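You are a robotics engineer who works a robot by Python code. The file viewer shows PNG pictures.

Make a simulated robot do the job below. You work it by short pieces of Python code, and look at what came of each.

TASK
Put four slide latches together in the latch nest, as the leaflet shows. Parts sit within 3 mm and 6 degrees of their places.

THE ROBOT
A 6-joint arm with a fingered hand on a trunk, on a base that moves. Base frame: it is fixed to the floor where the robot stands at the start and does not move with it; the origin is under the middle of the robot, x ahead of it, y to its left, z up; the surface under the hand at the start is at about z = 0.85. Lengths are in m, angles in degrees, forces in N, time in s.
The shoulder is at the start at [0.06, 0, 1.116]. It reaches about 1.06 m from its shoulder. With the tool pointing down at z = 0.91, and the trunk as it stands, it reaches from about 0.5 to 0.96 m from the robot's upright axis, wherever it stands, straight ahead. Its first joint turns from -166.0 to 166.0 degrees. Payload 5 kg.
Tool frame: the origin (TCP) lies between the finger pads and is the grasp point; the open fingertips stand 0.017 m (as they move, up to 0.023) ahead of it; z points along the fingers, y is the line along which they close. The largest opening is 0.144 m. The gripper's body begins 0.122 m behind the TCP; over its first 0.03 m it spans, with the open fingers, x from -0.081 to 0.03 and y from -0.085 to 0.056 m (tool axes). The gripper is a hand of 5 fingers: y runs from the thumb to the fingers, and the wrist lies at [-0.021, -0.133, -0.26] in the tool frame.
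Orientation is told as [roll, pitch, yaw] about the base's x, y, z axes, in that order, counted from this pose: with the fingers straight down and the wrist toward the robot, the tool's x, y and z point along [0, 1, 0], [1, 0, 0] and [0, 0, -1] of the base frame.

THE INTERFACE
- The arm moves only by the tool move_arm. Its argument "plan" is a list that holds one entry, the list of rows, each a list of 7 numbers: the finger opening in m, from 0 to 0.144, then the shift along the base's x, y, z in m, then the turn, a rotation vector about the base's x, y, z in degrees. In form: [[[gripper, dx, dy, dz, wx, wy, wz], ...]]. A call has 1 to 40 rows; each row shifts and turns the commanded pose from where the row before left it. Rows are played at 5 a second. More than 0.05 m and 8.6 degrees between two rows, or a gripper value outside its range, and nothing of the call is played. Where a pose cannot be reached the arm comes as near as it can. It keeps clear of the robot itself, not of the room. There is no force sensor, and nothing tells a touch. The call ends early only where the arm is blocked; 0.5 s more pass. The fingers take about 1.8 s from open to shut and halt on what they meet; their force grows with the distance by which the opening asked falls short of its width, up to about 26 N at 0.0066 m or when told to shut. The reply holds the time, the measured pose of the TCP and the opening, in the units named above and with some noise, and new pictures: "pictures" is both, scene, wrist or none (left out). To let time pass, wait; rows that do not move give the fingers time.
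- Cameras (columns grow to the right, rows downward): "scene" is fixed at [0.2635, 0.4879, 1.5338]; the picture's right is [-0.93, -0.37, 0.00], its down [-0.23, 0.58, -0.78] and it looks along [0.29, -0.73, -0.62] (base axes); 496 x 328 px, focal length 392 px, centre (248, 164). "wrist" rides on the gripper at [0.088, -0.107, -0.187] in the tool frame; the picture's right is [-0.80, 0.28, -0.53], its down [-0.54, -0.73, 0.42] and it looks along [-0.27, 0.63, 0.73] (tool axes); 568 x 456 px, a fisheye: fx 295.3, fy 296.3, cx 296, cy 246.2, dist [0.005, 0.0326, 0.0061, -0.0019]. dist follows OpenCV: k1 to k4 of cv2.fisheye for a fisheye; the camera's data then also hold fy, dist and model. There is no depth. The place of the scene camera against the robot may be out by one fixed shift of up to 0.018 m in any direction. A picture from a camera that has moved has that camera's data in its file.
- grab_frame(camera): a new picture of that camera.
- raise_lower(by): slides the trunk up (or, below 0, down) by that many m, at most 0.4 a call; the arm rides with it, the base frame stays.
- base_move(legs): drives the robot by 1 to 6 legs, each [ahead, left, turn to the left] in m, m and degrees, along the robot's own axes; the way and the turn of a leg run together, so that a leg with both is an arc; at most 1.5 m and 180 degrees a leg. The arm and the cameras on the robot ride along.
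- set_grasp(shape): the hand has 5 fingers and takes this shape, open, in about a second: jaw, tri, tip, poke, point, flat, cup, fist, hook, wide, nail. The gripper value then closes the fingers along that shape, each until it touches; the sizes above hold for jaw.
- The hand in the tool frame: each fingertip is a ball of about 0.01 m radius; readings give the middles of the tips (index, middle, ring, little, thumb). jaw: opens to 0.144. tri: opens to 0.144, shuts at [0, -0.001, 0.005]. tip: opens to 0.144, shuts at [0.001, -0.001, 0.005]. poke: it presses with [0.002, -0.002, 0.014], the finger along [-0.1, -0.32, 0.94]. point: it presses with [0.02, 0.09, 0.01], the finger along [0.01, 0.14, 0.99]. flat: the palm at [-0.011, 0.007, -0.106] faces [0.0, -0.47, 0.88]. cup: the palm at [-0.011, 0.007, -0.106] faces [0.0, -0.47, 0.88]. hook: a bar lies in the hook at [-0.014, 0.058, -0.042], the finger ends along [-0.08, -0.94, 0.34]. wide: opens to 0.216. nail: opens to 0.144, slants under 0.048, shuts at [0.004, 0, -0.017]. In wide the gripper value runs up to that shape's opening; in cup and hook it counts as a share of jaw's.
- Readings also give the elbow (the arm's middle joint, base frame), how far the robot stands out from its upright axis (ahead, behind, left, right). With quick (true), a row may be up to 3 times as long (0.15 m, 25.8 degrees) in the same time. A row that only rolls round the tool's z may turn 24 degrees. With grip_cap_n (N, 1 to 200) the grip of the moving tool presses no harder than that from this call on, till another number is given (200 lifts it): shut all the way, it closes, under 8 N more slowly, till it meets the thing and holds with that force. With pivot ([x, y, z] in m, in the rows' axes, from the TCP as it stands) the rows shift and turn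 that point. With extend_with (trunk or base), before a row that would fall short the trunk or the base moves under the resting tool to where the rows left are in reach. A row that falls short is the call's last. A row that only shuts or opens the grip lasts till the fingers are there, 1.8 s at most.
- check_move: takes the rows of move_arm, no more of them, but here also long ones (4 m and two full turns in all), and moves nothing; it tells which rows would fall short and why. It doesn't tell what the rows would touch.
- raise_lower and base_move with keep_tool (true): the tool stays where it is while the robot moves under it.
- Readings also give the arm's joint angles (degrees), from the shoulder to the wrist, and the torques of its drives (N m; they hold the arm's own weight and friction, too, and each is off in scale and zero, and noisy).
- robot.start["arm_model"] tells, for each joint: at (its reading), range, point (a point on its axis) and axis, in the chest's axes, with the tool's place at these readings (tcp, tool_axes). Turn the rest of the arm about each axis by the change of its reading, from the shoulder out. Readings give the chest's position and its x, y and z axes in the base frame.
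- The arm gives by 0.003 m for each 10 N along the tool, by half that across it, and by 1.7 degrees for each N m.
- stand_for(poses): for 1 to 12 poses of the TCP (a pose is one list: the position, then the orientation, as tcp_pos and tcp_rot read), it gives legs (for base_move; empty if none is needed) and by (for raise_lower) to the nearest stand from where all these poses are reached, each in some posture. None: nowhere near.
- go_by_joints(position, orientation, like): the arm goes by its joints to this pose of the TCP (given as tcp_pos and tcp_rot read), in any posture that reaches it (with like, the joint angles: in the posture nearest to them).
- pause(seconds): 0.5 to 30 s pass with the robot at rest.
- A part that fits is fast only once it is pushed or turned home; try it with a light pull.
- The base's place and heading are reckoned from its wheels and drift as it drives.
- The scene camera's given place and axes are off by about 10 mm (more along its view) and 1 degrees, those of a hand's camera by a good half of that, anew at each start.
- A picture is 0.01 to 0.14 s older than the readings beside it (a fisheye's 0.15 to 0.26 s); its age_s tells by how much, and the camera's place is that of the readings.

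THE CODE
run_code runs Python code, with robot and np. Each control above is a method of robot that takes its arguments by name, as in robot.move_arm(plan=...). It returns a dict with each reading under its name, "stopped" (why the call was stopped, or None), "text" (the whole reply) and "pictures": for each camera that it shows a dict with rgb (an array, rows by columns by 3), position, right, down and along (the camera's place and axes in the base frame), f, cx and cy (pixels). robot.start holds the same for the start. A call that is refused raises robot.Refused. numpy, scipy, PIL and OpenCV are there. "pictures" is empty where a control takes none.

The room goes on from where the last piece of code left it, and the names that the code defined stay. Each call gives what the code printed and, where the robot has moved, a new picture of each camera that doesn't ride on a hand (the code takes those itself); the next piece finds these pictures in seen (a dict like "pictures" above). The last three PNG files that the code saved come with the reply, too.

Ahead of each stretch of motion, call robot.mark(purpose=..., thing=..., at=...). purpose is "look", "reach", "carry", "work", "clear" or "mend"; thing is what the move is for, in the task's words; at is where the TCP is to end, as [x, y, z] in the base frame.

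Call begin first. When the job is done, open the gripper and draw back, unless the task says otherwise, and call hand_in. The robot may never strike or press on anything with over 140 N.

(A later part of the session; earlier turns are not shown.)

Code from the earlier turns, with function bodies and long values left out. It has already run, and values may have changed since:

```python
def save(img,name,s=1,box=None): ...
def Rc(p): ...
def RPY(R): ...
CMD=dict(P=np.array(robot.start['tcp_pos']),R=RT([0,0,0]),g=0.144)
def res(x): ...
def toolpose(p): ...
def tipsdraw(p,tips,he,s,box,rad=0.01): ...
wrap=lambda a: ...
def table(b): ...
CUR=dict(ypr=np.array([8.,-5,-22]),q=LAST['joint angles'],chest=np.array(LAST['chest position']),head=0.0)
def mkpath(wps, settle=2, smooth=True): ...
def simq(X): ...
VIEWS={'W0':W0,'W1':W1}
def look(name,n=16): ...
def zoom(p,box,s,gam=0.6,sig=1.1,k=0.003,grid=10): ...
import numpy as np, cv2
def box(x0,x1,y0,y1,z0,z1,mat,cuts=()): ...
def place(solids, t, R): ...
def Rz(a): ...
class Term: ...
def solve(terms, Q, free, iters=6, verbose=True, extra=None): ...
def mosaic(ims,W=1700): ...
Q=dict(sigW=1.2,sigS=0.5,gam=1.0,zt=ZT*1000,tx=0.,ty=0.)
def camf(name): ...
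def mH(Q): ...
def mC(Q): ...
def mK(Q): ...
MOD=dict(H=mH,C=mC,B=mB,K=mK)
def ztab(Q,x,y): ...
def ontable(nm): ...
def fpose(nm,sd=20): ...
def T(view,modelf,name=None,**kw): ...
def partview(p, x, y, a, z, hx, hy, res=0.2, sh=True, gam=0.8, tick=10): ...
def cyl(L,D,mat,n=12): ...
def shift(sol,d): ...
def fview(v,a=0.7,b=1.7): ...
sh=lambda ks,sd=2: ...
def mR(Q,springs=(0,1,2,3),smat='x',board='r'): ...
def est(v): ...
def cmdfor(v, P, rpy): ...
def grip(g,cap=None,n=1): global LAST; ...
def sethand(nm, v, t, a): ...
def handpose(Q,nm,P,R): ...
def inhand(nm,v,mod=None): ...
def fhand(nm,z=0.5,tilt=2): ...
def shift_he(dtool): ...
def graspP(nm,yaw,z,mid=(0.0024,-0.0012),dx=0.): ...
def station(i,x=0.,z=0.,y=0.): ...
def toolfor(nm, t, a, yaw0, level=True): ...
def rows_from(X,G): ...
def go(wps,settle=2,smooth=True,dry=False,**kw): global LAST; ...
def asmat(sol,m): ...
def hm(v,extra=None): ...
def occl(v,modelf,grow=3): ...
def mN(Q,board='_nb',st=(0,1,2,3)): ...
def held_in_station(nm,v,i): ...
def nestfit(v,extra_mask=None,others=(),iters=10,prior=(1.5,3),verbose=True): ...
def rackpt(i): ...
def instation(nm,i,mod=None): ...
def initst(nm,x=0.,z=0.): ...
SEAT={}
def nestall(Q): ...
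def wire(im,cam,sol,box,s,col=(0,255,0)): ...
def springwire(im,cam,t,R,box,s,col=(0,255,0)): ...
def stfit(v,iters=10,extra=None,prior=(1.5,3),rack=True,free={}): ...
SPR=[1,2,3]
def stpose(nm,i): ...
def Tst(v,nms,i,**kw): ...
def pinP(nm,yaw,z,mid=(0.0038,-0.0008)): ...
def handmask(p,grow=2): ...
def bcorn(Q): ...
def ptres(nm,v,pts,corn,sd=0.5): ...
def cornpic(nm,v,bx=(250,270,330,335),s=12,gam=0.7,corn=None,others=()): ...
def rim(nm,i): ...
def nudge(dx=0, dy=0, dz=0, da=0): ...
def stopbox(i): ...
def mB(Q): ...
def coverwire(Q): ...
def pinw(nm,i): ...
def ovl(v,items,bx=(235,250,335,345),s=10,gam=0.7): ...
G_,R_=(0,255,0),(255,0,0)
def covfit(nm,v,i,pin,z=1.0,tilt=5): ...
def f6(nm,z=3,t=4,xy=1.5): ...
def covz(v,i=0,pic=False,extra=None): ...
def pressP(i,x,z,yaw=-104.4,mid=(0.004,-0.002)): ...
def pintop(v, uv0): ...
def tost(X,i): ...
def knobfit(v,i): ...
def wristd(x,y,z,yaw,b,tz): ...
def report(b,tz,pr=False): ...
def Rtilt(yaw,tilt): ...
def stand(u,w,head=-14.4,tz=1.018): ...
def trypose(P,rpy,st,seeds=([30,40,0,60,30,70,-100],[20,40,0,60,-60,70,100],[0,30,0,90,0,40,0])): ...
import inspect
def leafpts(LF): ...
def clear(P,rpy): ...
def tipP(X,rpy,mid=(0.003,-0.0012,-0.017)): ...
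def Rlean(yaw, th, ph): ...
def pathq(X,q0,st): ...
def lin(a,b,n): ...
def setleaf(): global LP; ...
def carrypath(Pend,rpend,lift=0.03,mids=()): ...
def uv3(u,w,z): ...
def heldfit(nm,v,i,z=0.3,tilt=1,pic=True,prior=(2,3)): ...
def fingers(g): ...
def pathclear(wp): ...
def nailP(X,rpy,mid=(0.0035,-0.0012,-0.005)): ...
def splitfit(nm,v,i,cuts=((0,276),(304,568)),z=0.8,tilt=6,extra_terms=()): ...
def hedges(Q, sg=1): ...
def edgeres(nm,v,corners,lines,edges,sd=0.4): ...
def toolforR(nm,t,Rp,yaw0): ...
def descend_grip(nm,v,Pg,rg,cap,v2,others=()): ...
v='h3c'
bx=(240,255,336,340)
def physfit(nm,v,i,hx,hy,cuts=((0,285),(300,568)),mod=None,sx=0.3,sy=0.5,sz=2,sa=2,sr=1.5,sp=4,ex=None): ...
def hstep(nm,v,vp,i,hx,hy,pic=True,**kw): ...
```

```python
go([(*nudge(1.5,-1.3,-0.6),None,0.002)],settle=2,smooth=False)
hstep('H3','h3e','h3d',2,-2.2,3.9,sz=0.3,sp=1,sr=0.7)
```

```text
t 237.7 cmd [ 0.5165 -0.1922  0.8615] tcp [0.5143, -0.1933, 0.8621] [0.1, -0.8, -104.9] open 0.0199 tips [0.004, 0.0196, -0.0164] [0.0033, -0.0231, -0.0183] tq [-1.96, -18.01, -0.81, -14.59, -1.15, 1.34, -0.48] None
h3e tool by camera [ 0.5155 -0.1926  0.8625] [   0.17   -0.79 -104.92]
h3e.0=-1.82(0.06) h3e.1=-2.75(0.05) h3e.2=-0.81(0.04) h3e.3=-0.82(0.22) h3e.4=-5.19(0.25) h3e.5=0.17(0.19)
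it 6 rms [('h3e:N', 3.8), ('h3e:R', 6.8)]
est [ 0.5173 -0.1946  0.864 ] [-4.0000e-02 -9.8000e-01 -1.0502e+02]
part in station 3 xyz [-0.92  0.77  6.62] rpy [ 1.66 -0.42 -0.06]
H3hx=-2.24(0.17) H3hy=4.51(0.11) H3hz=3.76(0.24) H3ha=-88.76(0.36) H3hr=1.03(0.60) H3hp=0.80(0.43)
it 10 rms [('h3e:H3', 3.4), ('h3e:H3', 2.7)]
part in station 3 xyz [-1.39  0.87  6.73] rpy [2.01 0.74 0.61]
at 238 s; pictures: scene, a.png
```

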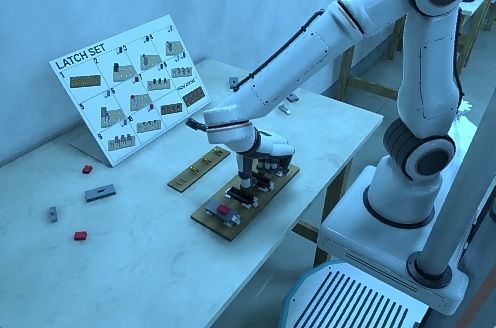

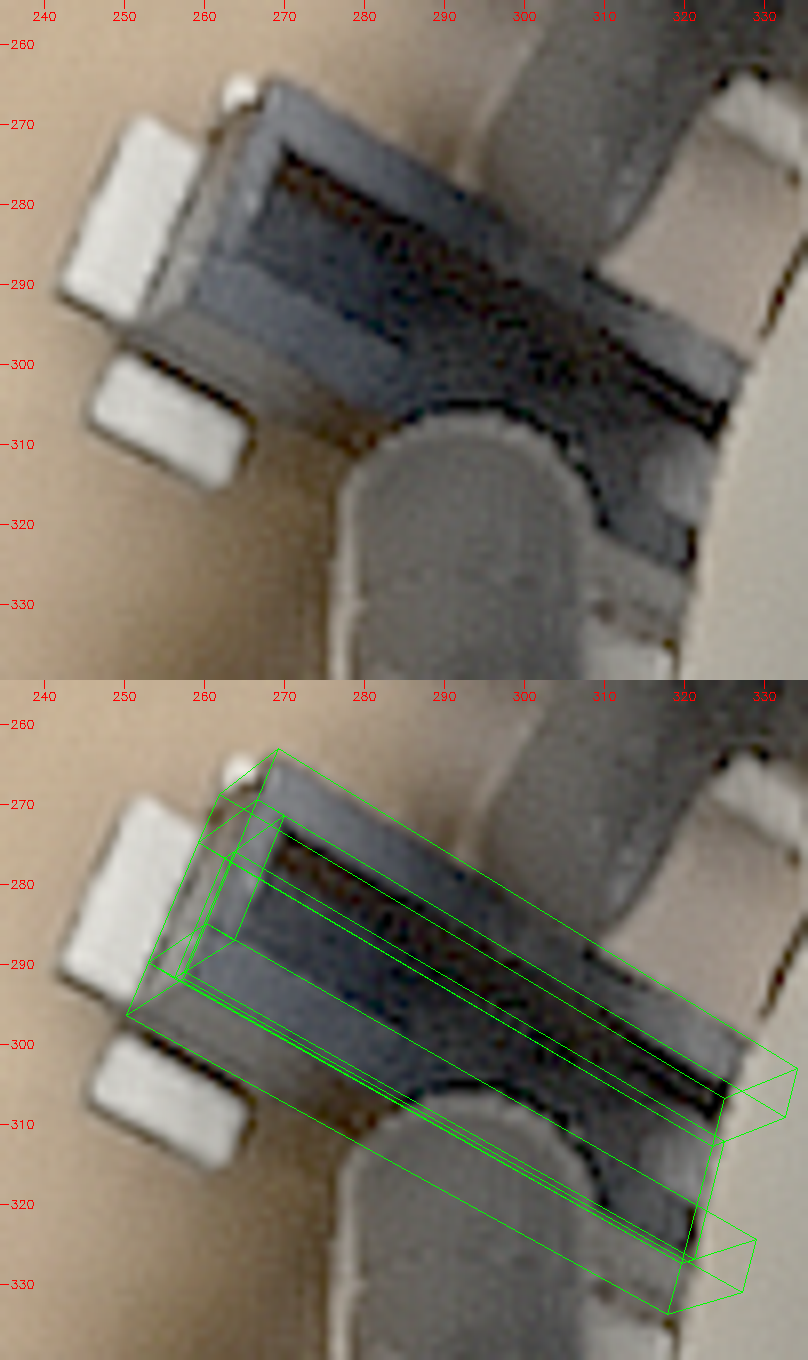

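```python
go([(*nudge(0.9,-0.8,-0.7),None,0.002),(*nudge(1.0,-0.9,-2.0),None,0.0008),(*nudge(1.0,-0.9,-5.2),None,0.0016)],settle=2,smooth=False)
hstep('H3','h3f','h3e',2,-2.2,4.1,sz=0.5,sp=2,sr=1)
```

```text
t 239.2 cmd [ 0.5157 -0.1911  0.8563] tcp [0.5142, -0.1922, 0.8595] [0.1, -0.6, -104.9] open 0.0205 tips [0.004, 0.0196, -0.0164] [0.0033, -0.0231, -0.0183] tq [-1.81, -16.35, -0.94, -10.83, 0.49, 1.38, -0.81] None
h3f tool by camera [ 0.5153 -0.1909  0.8607] [   0.27   -0.5  -104.92]
h3f.0=-2.16(0.05) h3f.1=-2.03(0.05) h3f.2=0.27(0.04) h3f.3=-2.13(0.21) h3f.4=-6.15(0.25) h3f.5=0.03(0.19)
it 9 rms [('h3f:N', 4.3), ('h3f:R', 7.3)]
est [ 0.5167 -0.1932  0.8611] [ 5.0000e-02 -7.9000e-01 -1.0501e+02]
part in station 3 xyz [-0.39 -0.36  3.86] rpy [1.82 0.83 0.62]
H3hx=-2.21(0.15) H3hy=4.53(0.13) H3hz=4.30(0.25) H3ha=-88.25(0.34) H3hr=2.89(0.69) H3hp=-1.89(0.56)
it 12 rms [('h3f:H3', 4.3), ('h3f:H3', 2.3)]
part in station 3 xyz [-0.41 -0.33  4.4 ] rpy [ 3.68 -1.87  1.1 ]
at 239 s; pictures: scene, a.png
```

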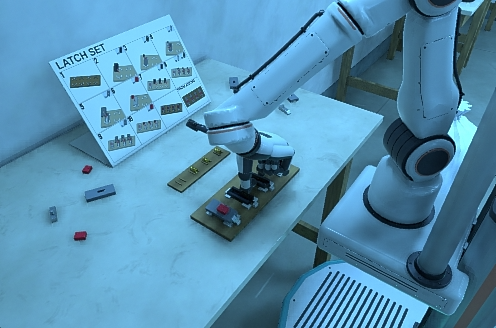

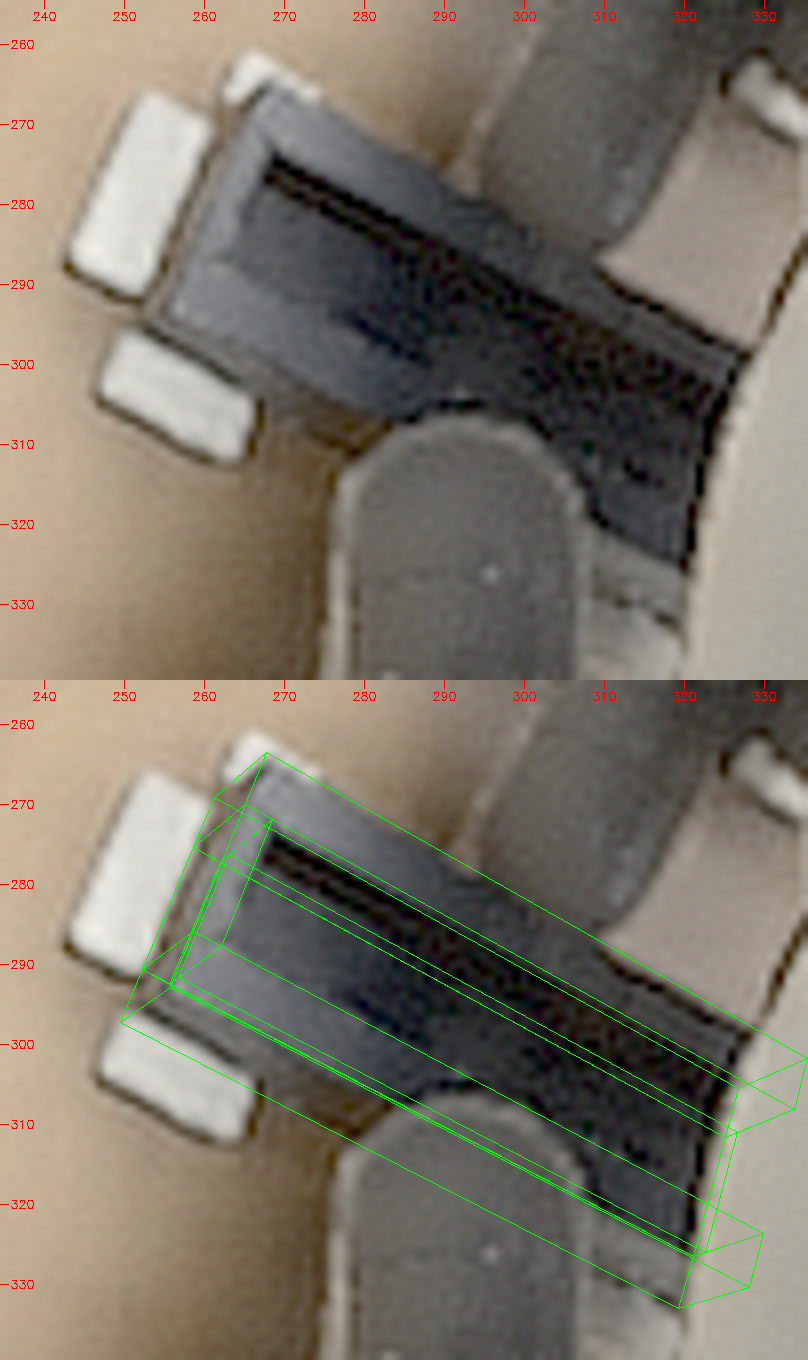

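```python
go([(*nudge(-0.3,-0.3,1.8),None,0.002),(*nudge(-0.9,-0.9,1.8),None,0.001),(*nudge(-0.9,-0.9,1.0),None,0.001),(*nudge(-0.9,-0.9,-0.6),None,0.001)],settle=2,smooth=False)
Q['H3hr']=1;Q['H3hp']=-3;Q['H3ha']=-89.3;Q['H3hz']=3.5
hstep('H3','h3g','h3f',2,-2.2,4.1,sz=0.5,sp=3,sr=0.7)
```

```text
t 240.7 cmd [ 0.5168 -0.1904  0.8557] tcp [0.5155, -0.1912, 0.8589] [0.1, -0.2, -105.1] open 0.02 tips [0.004, 0.0196, -0.0164] [0.0033, -0.0231, -0.0183] tq [-1.76, -17.45, -1.23, -12.76, -0.32, 1.01, -0.69] None
h3g tool by camera [ 0.5162 -0.189   0.8601] [ 2.3000e-01 -1.0000e-02 -1.0512e+02]
h3g.0=-1.82(0.05) h3g.1=-2.43(0.05) h3g.2=1.09(0.04) h3g.3=-2.79(0.20) h3g.4=-5.79(0.23) h3g.5=1.38(0.17)
it 9 rms [('h3g:N', 3.9), ('h3g:R', 7.1)]
est [ 0.517  -0.1922  0.8602] [-1.0000e-02 -2.9000e-01 -1.0512e+02]
part in station 3 xyz [-0.52 -1.37  2.71] rpy [ 1.29 -3.02 -0.05]
H3hx=-1.95(0.15) H3hy=4.14(0.10) H3hz=3.45(0.23) H3ha=-89.73(0.32) H3hr=1.27(0.60) H3hp=-1.15(0.54)
it 25 rms [('h3g:H3', 3.8), ('h3g:H3', 2.3)]
part in station 3 xyz [-0.13 -1.12  2.66] rpy [ 1.56 -1.17 -0.48]
at 241 s; pictures: scene, a.png
```

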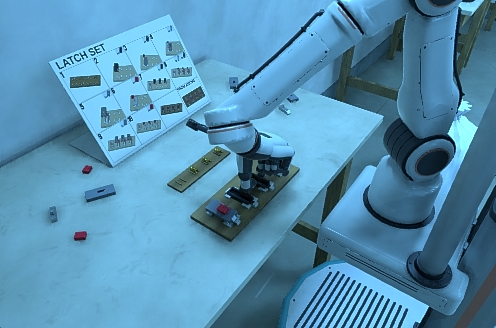

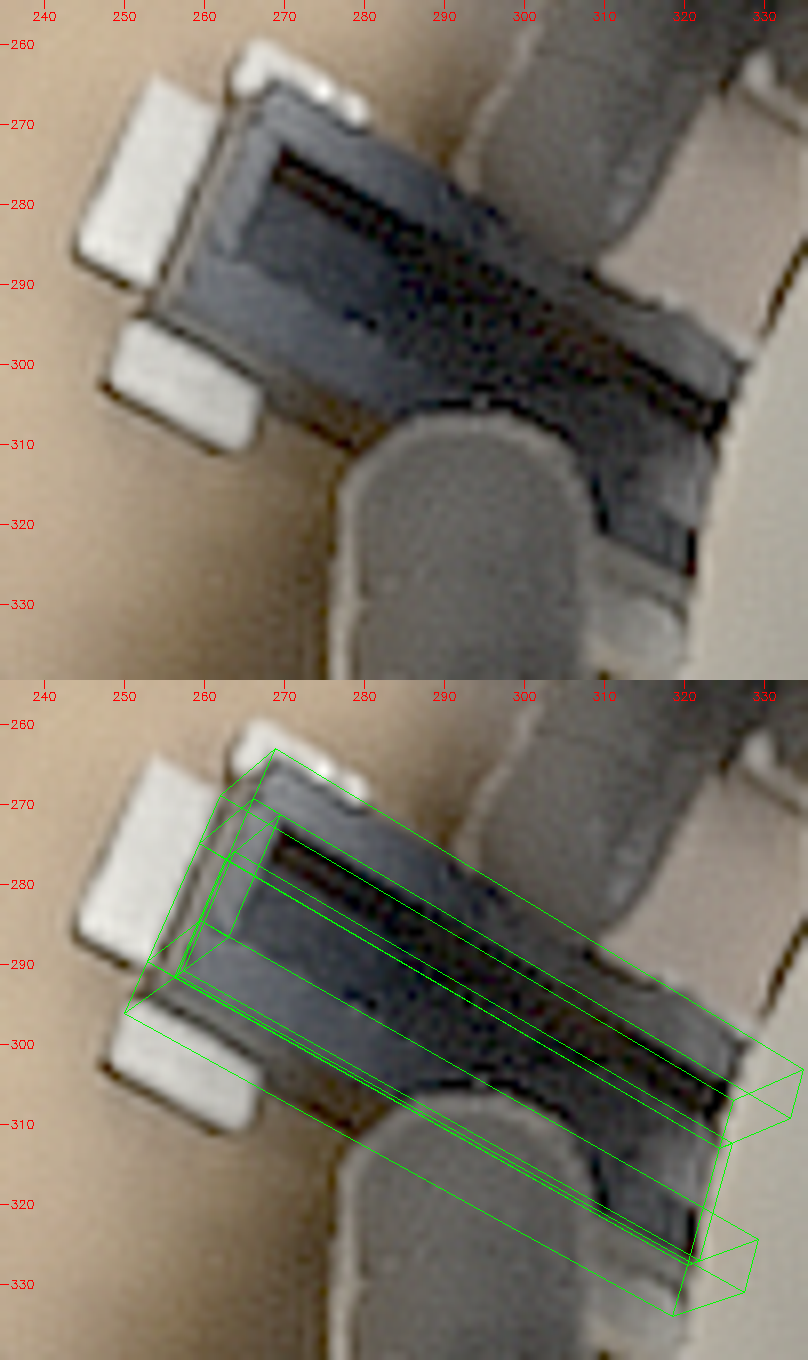

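```python
robot.mark(purpose='clear',thing='housing for latch 3',at=[float(x) for x in CMD['P']+[0,0,0.03]])
go([(*nudge(0,0.3,1.2),None,0.002)],settle=0,smooth=False)
grip(0.032)
P0=CMD['P'].copy();r0=CUR['ypr'].copy()
go([(P0+[0,0,0.014],r0,None,0.007),(P0+[0.004,-0.001,0.03],r0,None,0.016)],settle=1)
look('h3h',12);v='h3h';camf(v)
initst('Hs3');SEAT['Hs3']=2
stfit(v,prior=(2,3))
t=Tst(v,['Hs3'],2);solve([t],Q,f6('Hs3',2,3),iters=12)
t=Tst(v,['Hs4'],3);solve([t],dict(Q),f6('Hs4',2,3),iters=12)
save(ovl(v,[(instation('Hs%d'%(i+1),i),G_) for i in(1,2,3)],(60,150,380,450),4,0.55),'a.png')
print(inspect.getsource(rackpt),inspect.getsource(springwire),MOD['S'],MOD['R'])
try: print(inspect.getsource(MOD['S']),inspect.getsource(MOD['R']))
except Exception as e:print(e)
```

```text
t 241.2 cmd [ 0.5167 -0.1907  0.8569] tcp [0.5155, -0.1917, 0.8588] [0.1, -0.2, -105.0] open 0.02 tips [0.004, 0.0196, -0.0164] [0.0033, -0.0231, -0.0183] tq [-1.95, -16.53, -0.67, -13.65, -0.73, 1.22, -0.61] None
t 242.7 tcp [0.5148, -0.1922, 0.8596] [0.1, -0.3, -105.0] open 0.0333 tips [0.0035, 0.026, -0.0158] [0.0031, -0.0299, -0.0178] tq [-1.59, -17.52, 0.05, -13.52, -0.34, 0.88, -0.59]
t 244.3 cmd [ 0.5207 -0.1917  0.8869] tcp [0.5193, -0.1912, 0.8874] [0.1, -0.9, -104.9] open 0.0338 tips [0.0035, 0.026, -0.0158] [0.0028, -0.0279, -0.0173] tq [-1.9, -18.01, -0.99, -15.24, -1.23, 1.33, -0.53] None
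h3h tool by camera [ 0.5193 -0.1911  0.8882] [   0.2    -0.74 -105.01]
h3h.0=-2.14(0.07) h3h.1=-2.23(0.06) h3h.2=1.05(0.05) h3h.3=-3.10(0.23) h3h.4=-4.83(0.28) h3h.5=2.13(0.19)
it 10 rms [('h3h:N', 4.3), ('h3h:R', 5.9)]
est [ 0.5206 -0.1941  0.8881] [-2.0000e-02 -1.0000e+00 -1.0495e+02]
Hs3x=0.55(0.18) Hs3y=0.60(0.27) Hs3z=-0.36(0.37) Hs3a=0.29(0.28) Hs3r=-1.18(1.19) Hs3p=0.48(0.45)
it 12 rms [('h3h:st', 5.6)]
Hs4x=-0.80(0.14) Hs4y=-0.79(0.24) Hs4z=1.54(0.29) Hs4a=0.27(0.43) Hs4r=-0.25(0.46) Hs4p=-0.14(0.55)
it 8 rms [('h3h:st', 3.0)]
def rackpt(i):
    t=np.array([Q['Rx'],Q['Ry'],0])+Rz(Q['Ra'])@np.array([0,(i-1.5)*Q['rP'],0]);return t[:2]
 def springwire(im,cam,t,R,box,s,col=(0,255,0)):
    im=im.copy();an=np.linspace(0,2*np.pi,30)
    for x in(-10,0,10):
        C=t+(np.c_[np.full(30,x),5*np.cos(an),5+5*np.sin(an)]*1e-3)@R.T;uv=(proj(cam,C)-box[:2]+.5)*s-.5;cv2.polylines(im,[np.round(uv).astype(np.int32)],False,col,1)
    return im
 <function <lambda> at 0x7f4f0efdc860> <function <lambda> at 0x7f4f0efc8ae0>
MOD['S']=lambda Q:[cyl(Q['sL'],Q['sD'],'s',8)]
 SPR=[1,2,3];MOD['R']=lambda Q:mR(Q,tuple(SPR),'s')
at 244 s; pictures: scene, a.png
```

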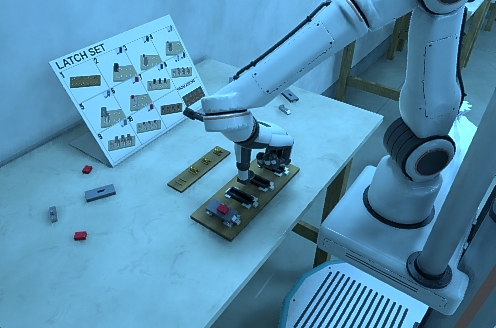

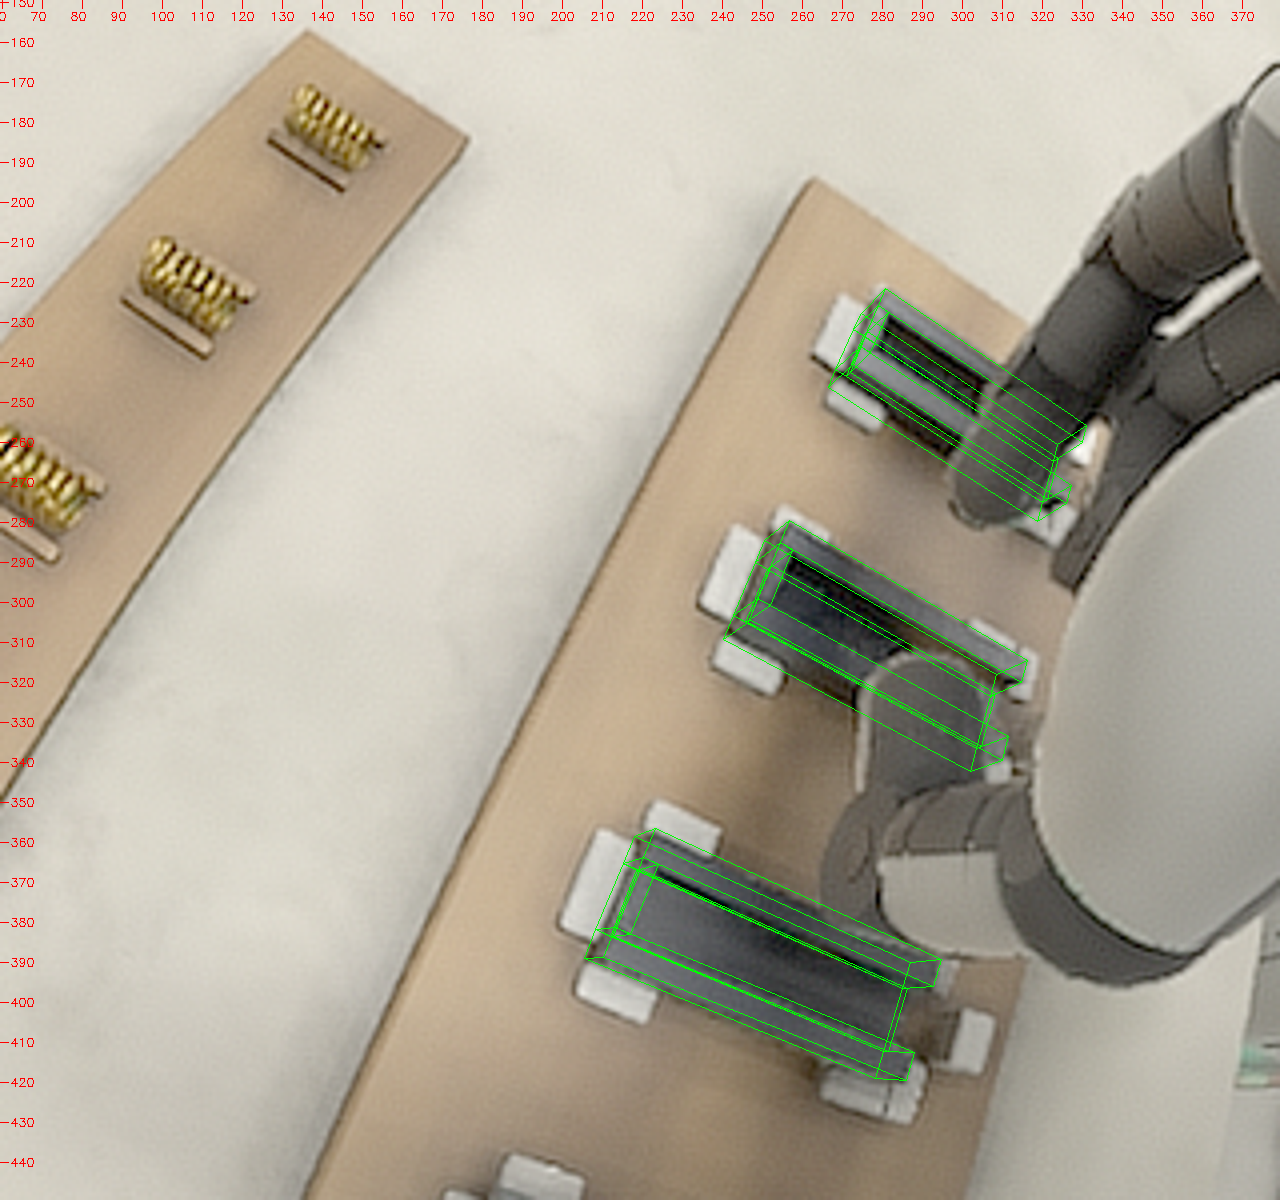

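```python
for i in(1,2,3):
    n='Hs%d'%(i+1)
    for k in 'zrp':Q[n+k]=0.
    solve([Tst('h3h',[n],i)],Q,{n+'x':(.3,None,1),n+'y':(.3,None,1),n+'a':(.7,None,1)},iters=8)
for v in('s1a','s1b','s1c','s1d','s1e','s1f'):
    P,R=est(v);rd=VIEWS[v]['read'];print(v,np.round(P,4),np.round(RPY(R),1),'cmd',np.round(VIEWS[v]['cmd'][0],4),rd['opening'],rd['fingertips'][0],rd['fingertips'][4],'rel st',np.round(tost(P,0),1),'rel S1',np.round(Rz(Q['Na']).T@(P*1e3-[Q['S1x'],Q['S1y'],850]),1))
save(mosaic([ovl(v,[],(255,255,335,335),6,0.6) for v in('s1a','s1b','s1c','s1d','s1e','s1f')],1450),'a.png')
```

```text
Hs2x=-0.71(0.12) Hs2y=-0.74(0.08) Hs2a=-0.88(0.18)
it 5 rms [('h3h:st', 4.2)]
Hs3x=0.48(0.09) Hs3y=0.52(0.07) Hs3a=0.13(0.16)
it 2 rms [('h3h:st', 5.7)]
Hs4x=-0.43(0.08) Hs4y=0.62(0.13) Hs4a=0.30(0.31)
it 3 rms [('h3h:st', 3.0)]
s1a [ 0.6997 -0.1236  0.8752] [-0.000e+00 -1.000e-01 -1.047e+02] cmd [ 0.6996 -0.1264  0.872 ] 0.0183 [0.0035, 0.019, -0.0164] [0.0032, -0.02, -0.0176] rel st [-155.9   29.    14.2] rel S1 [ 4.1 -1.2 25.2]
s1b [ 0.6993 -0.1262  0.8563] [   0.    -0.5 -104.1] cmd [ 0.6998 -0.1285  0.852 ] 0.0183 [0.0035, 0.019, -0.0164] [0.0032, -0.02, -0.0176] rel st [-156.1   31.6   -4.8] rel S1 [3.9 1.4 6.3]
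s1c [ 0.7005 -0.1256  0.8863] [ 0.000e+00 -1.000e-01 -1.041e+02] cmd [ 0.6998 -0.1285  0.884 ] 0.0058 [0.0053, 0.0119, -0.0161] [0.003, -0.0155, -0.0183] rel st [-157.2   30.8   25.3] rel S1 [ 2.8  0.5 36.3]
s1d [ 0.5685 -0.061   0.8775] [-0.000e+00 -1.000e-01 -1.129e+02] cmd [ 0.5689 -0.0634  0.8752] 0.0058 [0.0053, 0.0119, -0.0161] [0.003, -0.0155, -0.0183] rel st [-13.3   1.   16.5] rel S1 [146.7 -29.2  27.5]
s1e [ 0.5691 -0.061   0.8697] [ 1.000e-01 -2.000e-01 -1.129e+02] cmd [ 0.5697 -0.0633  0.8662] 0.0057 [0.0053, 0.0119, -0.0161] [0.0022, -0.0139, -0.0189] rel st [-13.8   0.8   8.7] rel S1 [146.2 -29.5  19.7]
s1f [ 0.5572 -0.0731  0.9084] [-2.000e-01  1.000e-01 -1.046e+02] cmd [ 0.5577 -0.0753  0.9062] 0.0181 [0.0037, 0.0198, -0.0154] [0.0029, -0.0202, -0.0163] rel st [-5.3 15.5 47.4] rel S1 [154.7 -14.8  58.4]
at 244 s; pictures: a.png
```

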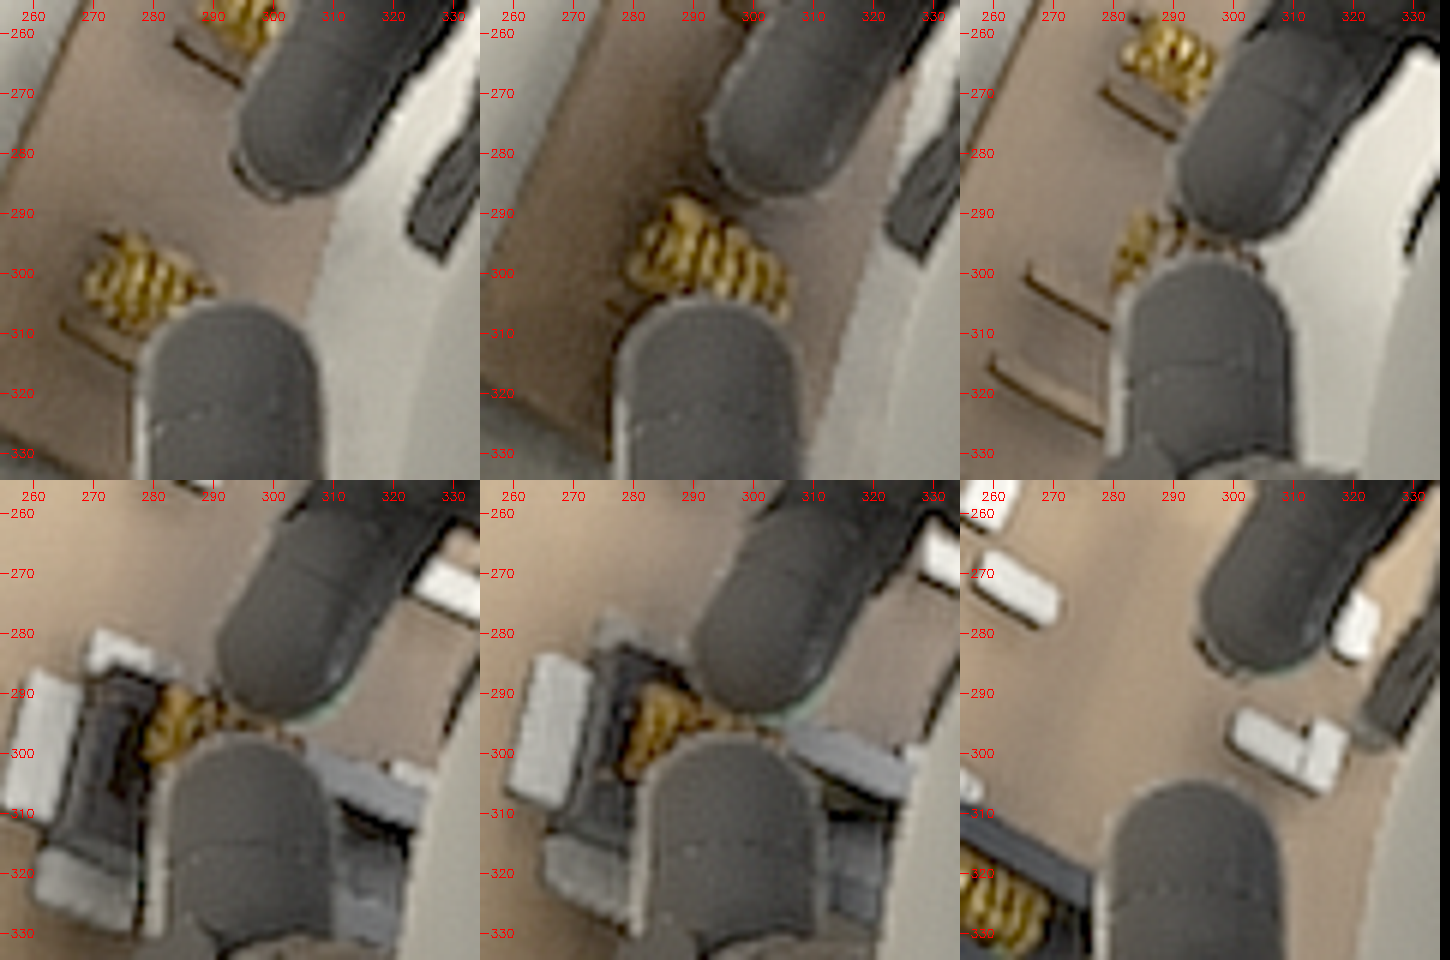

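```python
def springP(j,z=6.3): 
    t=np.r_[rackpt(j),850.]+Rz(Q['Na'])@np.array([3.9,1.2,z]);return t*1e-3
def rackfit(v,vp,hide=None):
    look(v,12);camf(v)
    for j in range(6):Q[v+'.%d'%j]=Q[vp+'.%d'%j]
    stfit(v,prior=(2,3),extra=hide)
    return est(v)
def reach_spring(j,vp,v,up=0.0):
    Pg=springP(j);P,rp=cmdfor(vp,Pg,[0,0,-104.4]);P[2]-=0.001
    robot.mark(purpose='reach',thing='spring',at=[float(x) for x in P])
    P0=CMD['P'].copy();wp=[]
    if up:wp.append((P0+[0,0,up],CUR['ypr'].copy(),None,0.01))
    wp+=[(P+[-0.012,0.003,0.03],rp,0.018,0.035),(P+[0,0,0.012],rp,None,0.02),(P,rp,None,0.006)]
    go(wp,settle=2);rackfit(v,vp);print('off',np.round(Rz(Q['Na']).T@(est(v)[0]-Pg)*1e3,1))
    save(ovl(v,[],(255,255,335,335),8,0.6),'a.png')
reach_spring(2,'h3h','s3a')
```

```text
t 247.0 cmd [ 0.6745 -0.2204  0.8541] tcp [0.673, -0.2204, 0.8555] [0.0, -0.1, -104.6] open 0.0174 tips [0.0036, 0.0188, -0.0155] [0.0026, -0.0198, -0.0174] tq [-0.22, -25.88, -0.64, -13.58, -1.01, 0.95, -0.41] None
s3a tool by camera [ 0.6737 -0.219   0.8555] [ 3.0000e-02 -8.0000e-02 -1.0452e+02]
s3a.0=-2.34(0.12) s3a.1=-2.82(0.14) s3a.2=0.28(0.10) s3a.3=-3.37(0.54) s3a.4=-7.45(0.43) s3a.5=0.09(0.27)
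it 10 rms [('s3a:N', 6.8), ('s3a:R', 3.6)]
est [ 0.6753 -0.2222  0.8564] [  -0.22   -0.46 -104.6 ]
off [-0.8 -0.9  0.1]
at 247 s; pictures: scene, a.png
```

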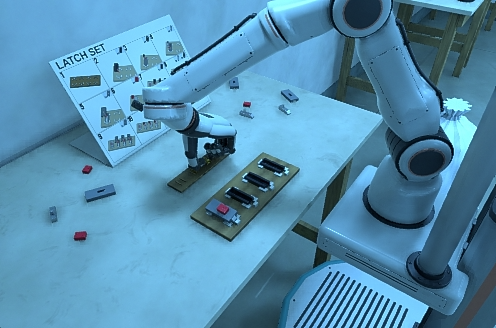

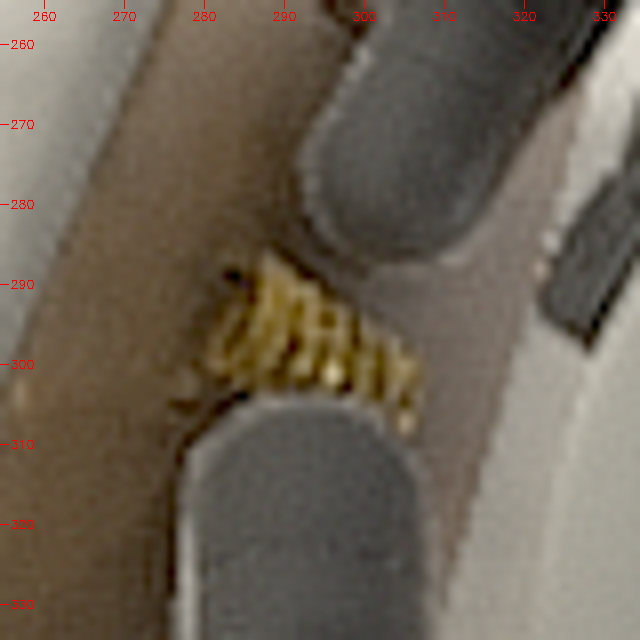

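```python
def springrel(i,z): n='Hs%d'%(i+1);return station(i,Q[n+'x']-13.2,z,Q[n+'y']+0.5)
def carry_spring(j,i,vp,v,vn,yaw=-111.5):
    grip(0,5);SPR.remove(j)
    P,rp=cmdfor(vn,springrel(i,16.5),[0,0,yaw])
    robot.mark(purpose='carry',thing='spring for latch %d'%(i+1),at=[float(x) for x in P-[0,0,0.008]])
    P0=CMD['P'].copy();r0=CUR['ypr'].copy()
    go([(P0+[0,0,0.016],r0,None,0.008),(P0+[-0.01,0.002,0.032],r0,None,0.018),(P+[0.006,-0.001,0.012],rp,None,0.035),(P,rp,None,0.008)],settle=2)
    hide=np.zeros((456,568),bool);hide[283:310,275:312]=True
    rackfit(v,vn,hide);print('tool in station',np.round(tost(est(v)[0],i),1),'wanted',np.round(tost(springrel(i,16.5),i),1))
    save(mosaic([ovl('s1d',[],(255,265,335,335),8,0.6),ovl(v,[],(255,265,335,335),8,0.6)],1300),'a.png')
carry_spring(2,2,'s3a','s3b','h3h')
```

```text
t 248.1 tcp [0.6718, -0.2205, 0.8554] [-0.1, 0.0, -104.7] open 0.0111 tips [0.0042, 0.0146, -0.0165] [0.0028, -0.0153, -0.0185] tq [-2.32, -27.3, -0.53, -15.46, -0.94, 0.55, -0.52]
t 252.1 cmd [ 0.5334 -0.1941  0.8764] tcp [0.5321, -0.195, 0.8766] [-0.1, 0.0, -111.6] open 0.0051 tips [0.005, 0.0119, -0.0156] [0.0029, -0.0146, -0.0175] tq [-1.41, -19.73, 0.01, -14.89, -1.2, 1.33, -0.51] None
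s3b tool by camera [ 0.5316 -0.1919  0.8768] [  -0.17    0.15 -111.51]
s3b.0=-2.72(0.07) s3b.1=-4.00(0.07) s3b.2=-0.75(0.05) s3b.3=-5.19(0.25) s3b.4=-6.73(0.28) s3b.5=0.85(0.19)
it 8 rms [('s3b:N', 3.5), ('s3b:R', 5.9)]
est [ 0.534  -0.1963  0.8787] [  -0.4    -0.28 -111.47]
tool in station [-13.4   0.6  17.7] wanted [-12.7   1.   16.5]
at 252 s; pictures: scene, a.png
```

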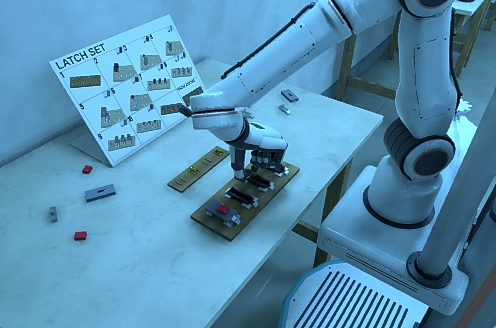

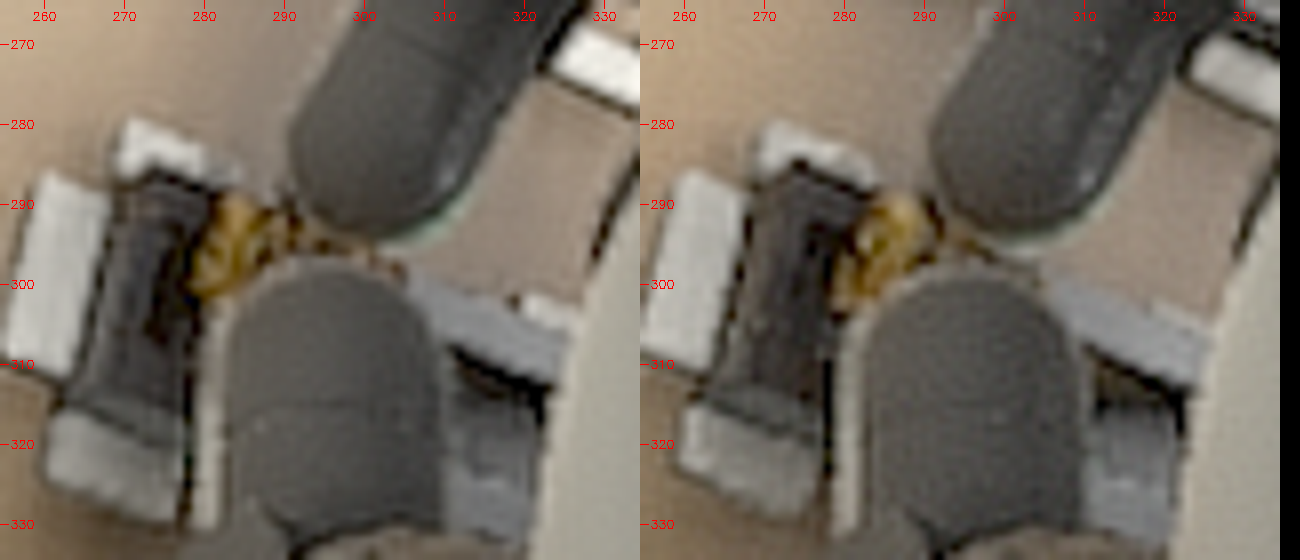

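```python
def lower_spring(i,v,v2):
    d=tost(springrel(i,8.6),i)-tost(est(v)[0],i);print(np.round(d,1))
    go([(*nudge(d[0],d[1],d[2]*0.4),None,0.004),(*nudge(*d),None,0.003)],settle=1)
    hide=np.zeros((456,568),bool);hide[283:310,275:312]=True
    rackfit(v2,v,hide);print('tool in station',np.round(tost(est(v2)[0],i),1))
    save(mosaic([ovl('s1e',[],(255,265,335,335),8,0.6),ovl(v2,[],(255,265,335,335),8,0.6)],1300),'a.png')
lower_spring(2,'s3b','s3c')
```

```text
[ 0.7  0.5 -9.1]
t 253.4 cmd [ 0.5326 -0.1944  0.8673] tcp [0.5306, -0.1939, 0.8687] [0.0, 0.0, -111.5] open 0.0055 tips [0.005, 0.0119, -0.0156] [0.0029, -0.0146, -0.0175] tq [-0.67, -19.79, -1.26, -13.71, -0.83, 1.31, -0.46] None
s3c tool by camera [ 0.5313 -0.1941  0.8697] [  -0.13   -0.13 -111.54]
s3c.0=-2.33(0.07) s3c.1=-2.21(0.06) s3c.2=0.17(0.04) s3c.3=-1.77(0.24) s3c.4=-2.54(0.28) s3c.5=1.64(0.19)
it 10 rms [('s3c:N', 3.6), ('s3c:R', 6.6)]
est [ 0.5332 -0.1966  0.8698] [  -0.27   -0.26 -111.47]
tool in station [-12.7   1.1   8.7]
at 253 s; pictures: scene, a.png
```

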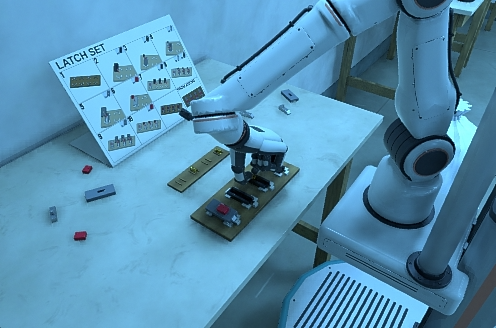

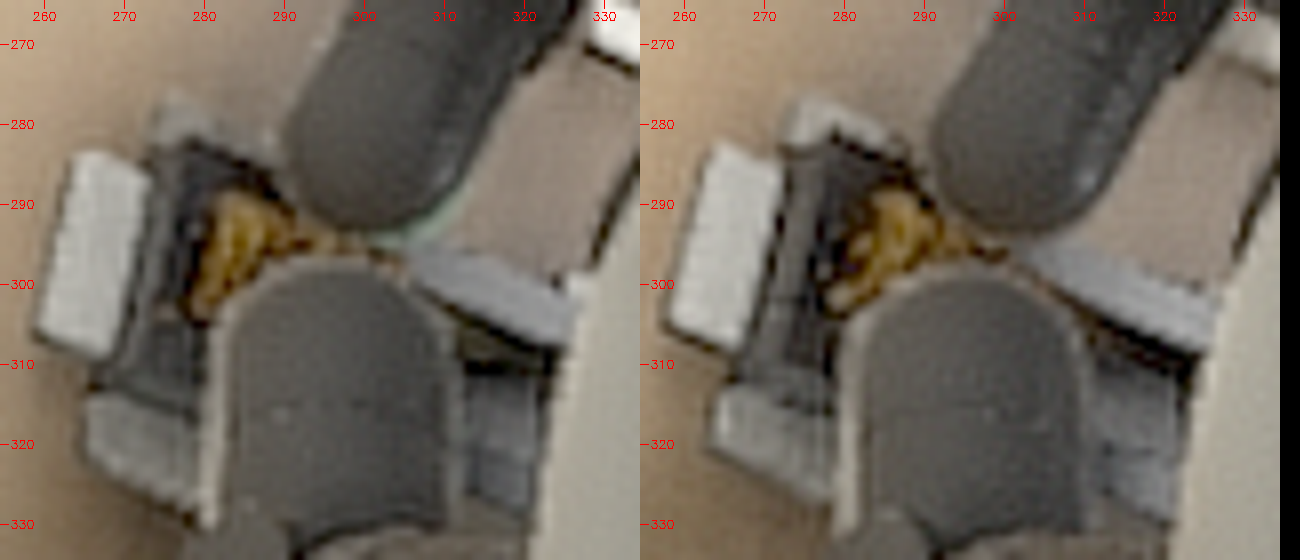

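```python
def release_spring(i,v):
    robot.mark(purpose='clear',thing='spring for latch %d'%(i+1),at=[float(x) for x in CMD['P']+[0,0,0.02]])
    grip(0.018);look(v,8);return ovl(v,[],(255,265,335,335),8,0.6)
im1=release_spring(2,'s3d')
reach_spring(1,'s3a','s2a',up=0.015)
save(mosaic([im1,ovl('s2a',[],(255,265,335,335),8,0.6)],1300),'a.png')
```

```text
t 254.9 tcp [0.5305, -0.1939, 0.8682] [-0.1, 0.0, -111.5] open 0.0188 tips [0.0042, 0.0198, -0.015] [0.003, -0.0198, -0.0181] tq [-1.14, -19.99, -0.43, -14.24, -1.21, 1.4, -0.34]
s3d tool by camera [ 0.5322 -0.1934  0.8688] [-1.5000e-01 -1.0000e-02 -1.1146e+02]
t 258.1 cmd [ 0.686  -0.1726  0.8531] tcp [0.6864, -0.174, 0.8525] [0.3, 0.6, -104.3] open 0.0181 tips [0.0041, 0.02, -0.0157] [0.003, -0.0198, -0.0181] tq [-0.99, -29.18, -0.78, -15.96, -1.39, 1.0, -0.46] None
s2a tool by camera [ 0.6874 -0.1737  0.8539] [   0.39    0.53 -104.3 ]
s2a.0=-1.03(0.15) s2a.1=-2.06(0.16) s2a.2=0.80(0.09) s2a.3=0.57(0.57) s2a.4=-4.13(0.52) s2a.5=0.51(0.29)
it 10 rms [('s2a:N', 7.7), ('s2a:R', 3.3)]
est [ 0.6878 -0.1757  0.8541] [   0.19    0.44 -104.4 ]
off [-1.2  1.  -2.2]
at 258 s; pictures: scene, a.png
```

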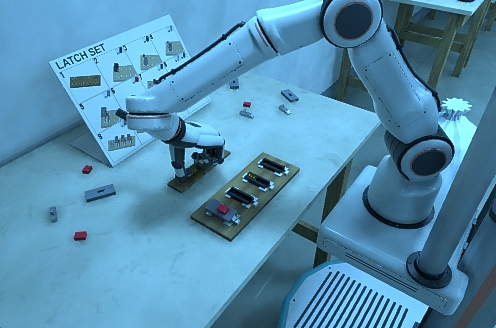

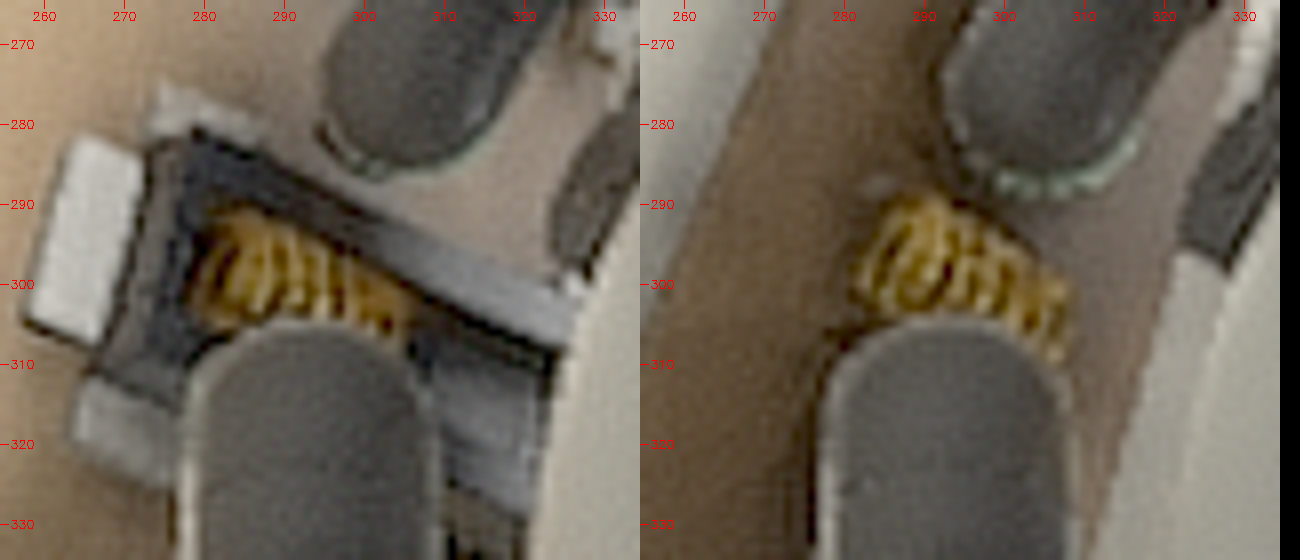

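```python
initst('Ss3',-16,3);SEAT['Ss3']=2
def carry_spring(j,i,vp,v,vn,yaw=-111.5):
    grip(0,5,n=3);SPR.remove(j)
    P,rp=cmdfor(vn,springrel(i,16.5),[0,0,yaw]);rp[:2]=[0.1,0.2]
    robot.mark(purpose='carry',thing='spring for latch %d'%(i+1),at=[float(x) for x in P-[0,0,0.008]])
    P0=CMD['P'].copy();r0=CUR['ypr'].copy()
    go([(P0+[0,0,0.016],r0,None,0.008),(P0+[-0.01,0.002,0.032],r0,None,0.018),(P+[0.006,-0.001,0.012],rp,None,0.035),(P,rp,None,0.008)],settle=2)
    hide=np.zeros((456,568),bool);hide[283:310,275:312]=True
    rackfit(v,vn,hide);print('tool in station',np.round(tost(est(v)[0],i),1),'wanted',np.round(tost(springrel(i,16.5),i),1))
    save(mosaic([ovl('s1d',[],(255,265,335,335),8,0.6),ovl(v,[],(255,265,335,335),8,0.6)],1300),'a.png')
go([(*nudge(1.0,-0.8,2.0),None,0.003)],settle=0,smooth=False)
carry_spring(1,1,'s2a','s2b','s3c')
```

```text
t 258.6 cmd [ 0.6853 -0.1716  0.8551] tcp [0.6838, -0.1733, 0.8552] [0.5, 0.6, -104.4] open 0.0181 tips [0.0041, 0.02, -0.0155] [0.003, -0.0198, -0.0181] tq [-1.7, -28.83, -0.39, -15.93, -1.63, 1.1, -0.46] None
t 260.4 tcp [0.6841, -0.1731, 0.8547] [0.3, 0.5, -104.2] open 0.0065 tips [0.0046, 0.014, -0.0151] [0.0024, -0.015, -0.0189] tq [-2.75, -28.96, -0.36, -16.23, -0.96, 0.72, -0.53]
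t 263.3 cmd [ 0.5514 -0.1256  0.875 ] tcp [0.5495, -0.1256, 0.8745] [0.0, 0.0, -111.6] open 0.0052 tips [0.0049, 0.0121, -0.0159] [0.0033, -0.0149, -0.0175] tq [-0.61, -23.06, -0.32, -14.9, -1.1, 1.49, -0.57] None
s2b tool by camera [ 0.5509 -0.1258  0.8756] [ 6.0000e-02  1.0000e-02 -1.1157e+02]
s2b.0=-2.62(0.07) s2b.1=-2.53(0.06) s2b.2=0.22(0.04) s2b.3=-0.64(0.22) s2b.4=-7.09(0.27) s2b.5=2.55(0.17)
it 7 rms [('s2b:N', 4.4), ('s2b:R', 6.3)]
est [ 0.5522 -0.1283  0.8761] [  -0.31   -0.2  -111.61]
tool in station [-14.2   0.2  15.1] wanted [-13.9  -0.2  16.5]
at 263 s; pictures: scene, a.png
```

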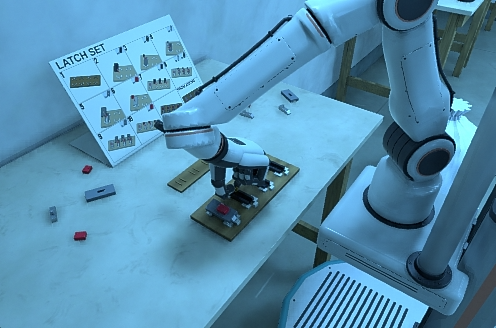

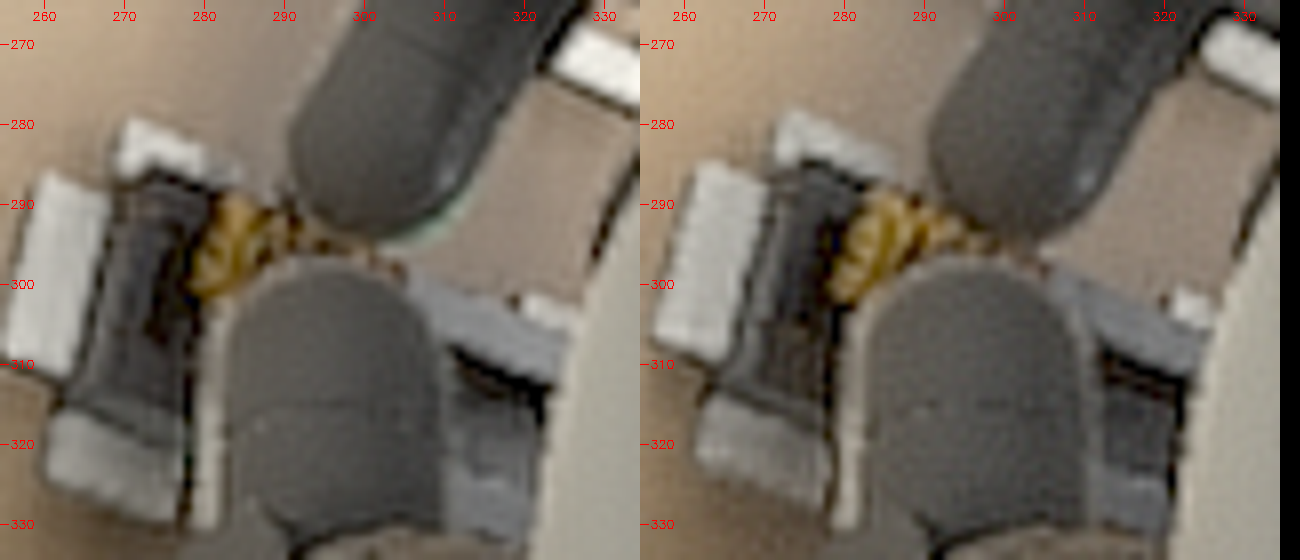

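```python
lower_spring(1,'s2b','s2c')
```

```text
[ 0.2 -0.4 -6.5]
t 264.6 cmd [ 0.5513 -0.1251  0.8686] tcp [0.5509, -0.1258, 0.8697] [-0.1, 0.0, -111.6] open 0.0052 tips [0.0049, 0.0121, -0.0159] [0.0033, -0.0149, -0.0175] tq [-1.61, -23.36, -0.6, -14.6, -1.03, 1.54, -0.47] None
s2c tool by camera [ 0.5519 -0.1242  0.8689] [-6.0000e-02  1.0000e-01 -1.1164e+02]
s2c.0=-1.08(0.05) s2c.1=-2.96(0.04) s2c.2=0.26(0.04) s2c.3=-3.37(0.15) s2c.4=-8.41(0.21) s2c.5=2.99(0.15)
it 10 rms [('s2c:N', 4.3), ('s2c:R', 6.3)]
est [ 0.5517 -0.1277  0.8707] [  -0.47   -0.27 -111.62]
tool in station [-13.5  -0.3   9.7]
at 265 s; pictures: scene, a.png
```

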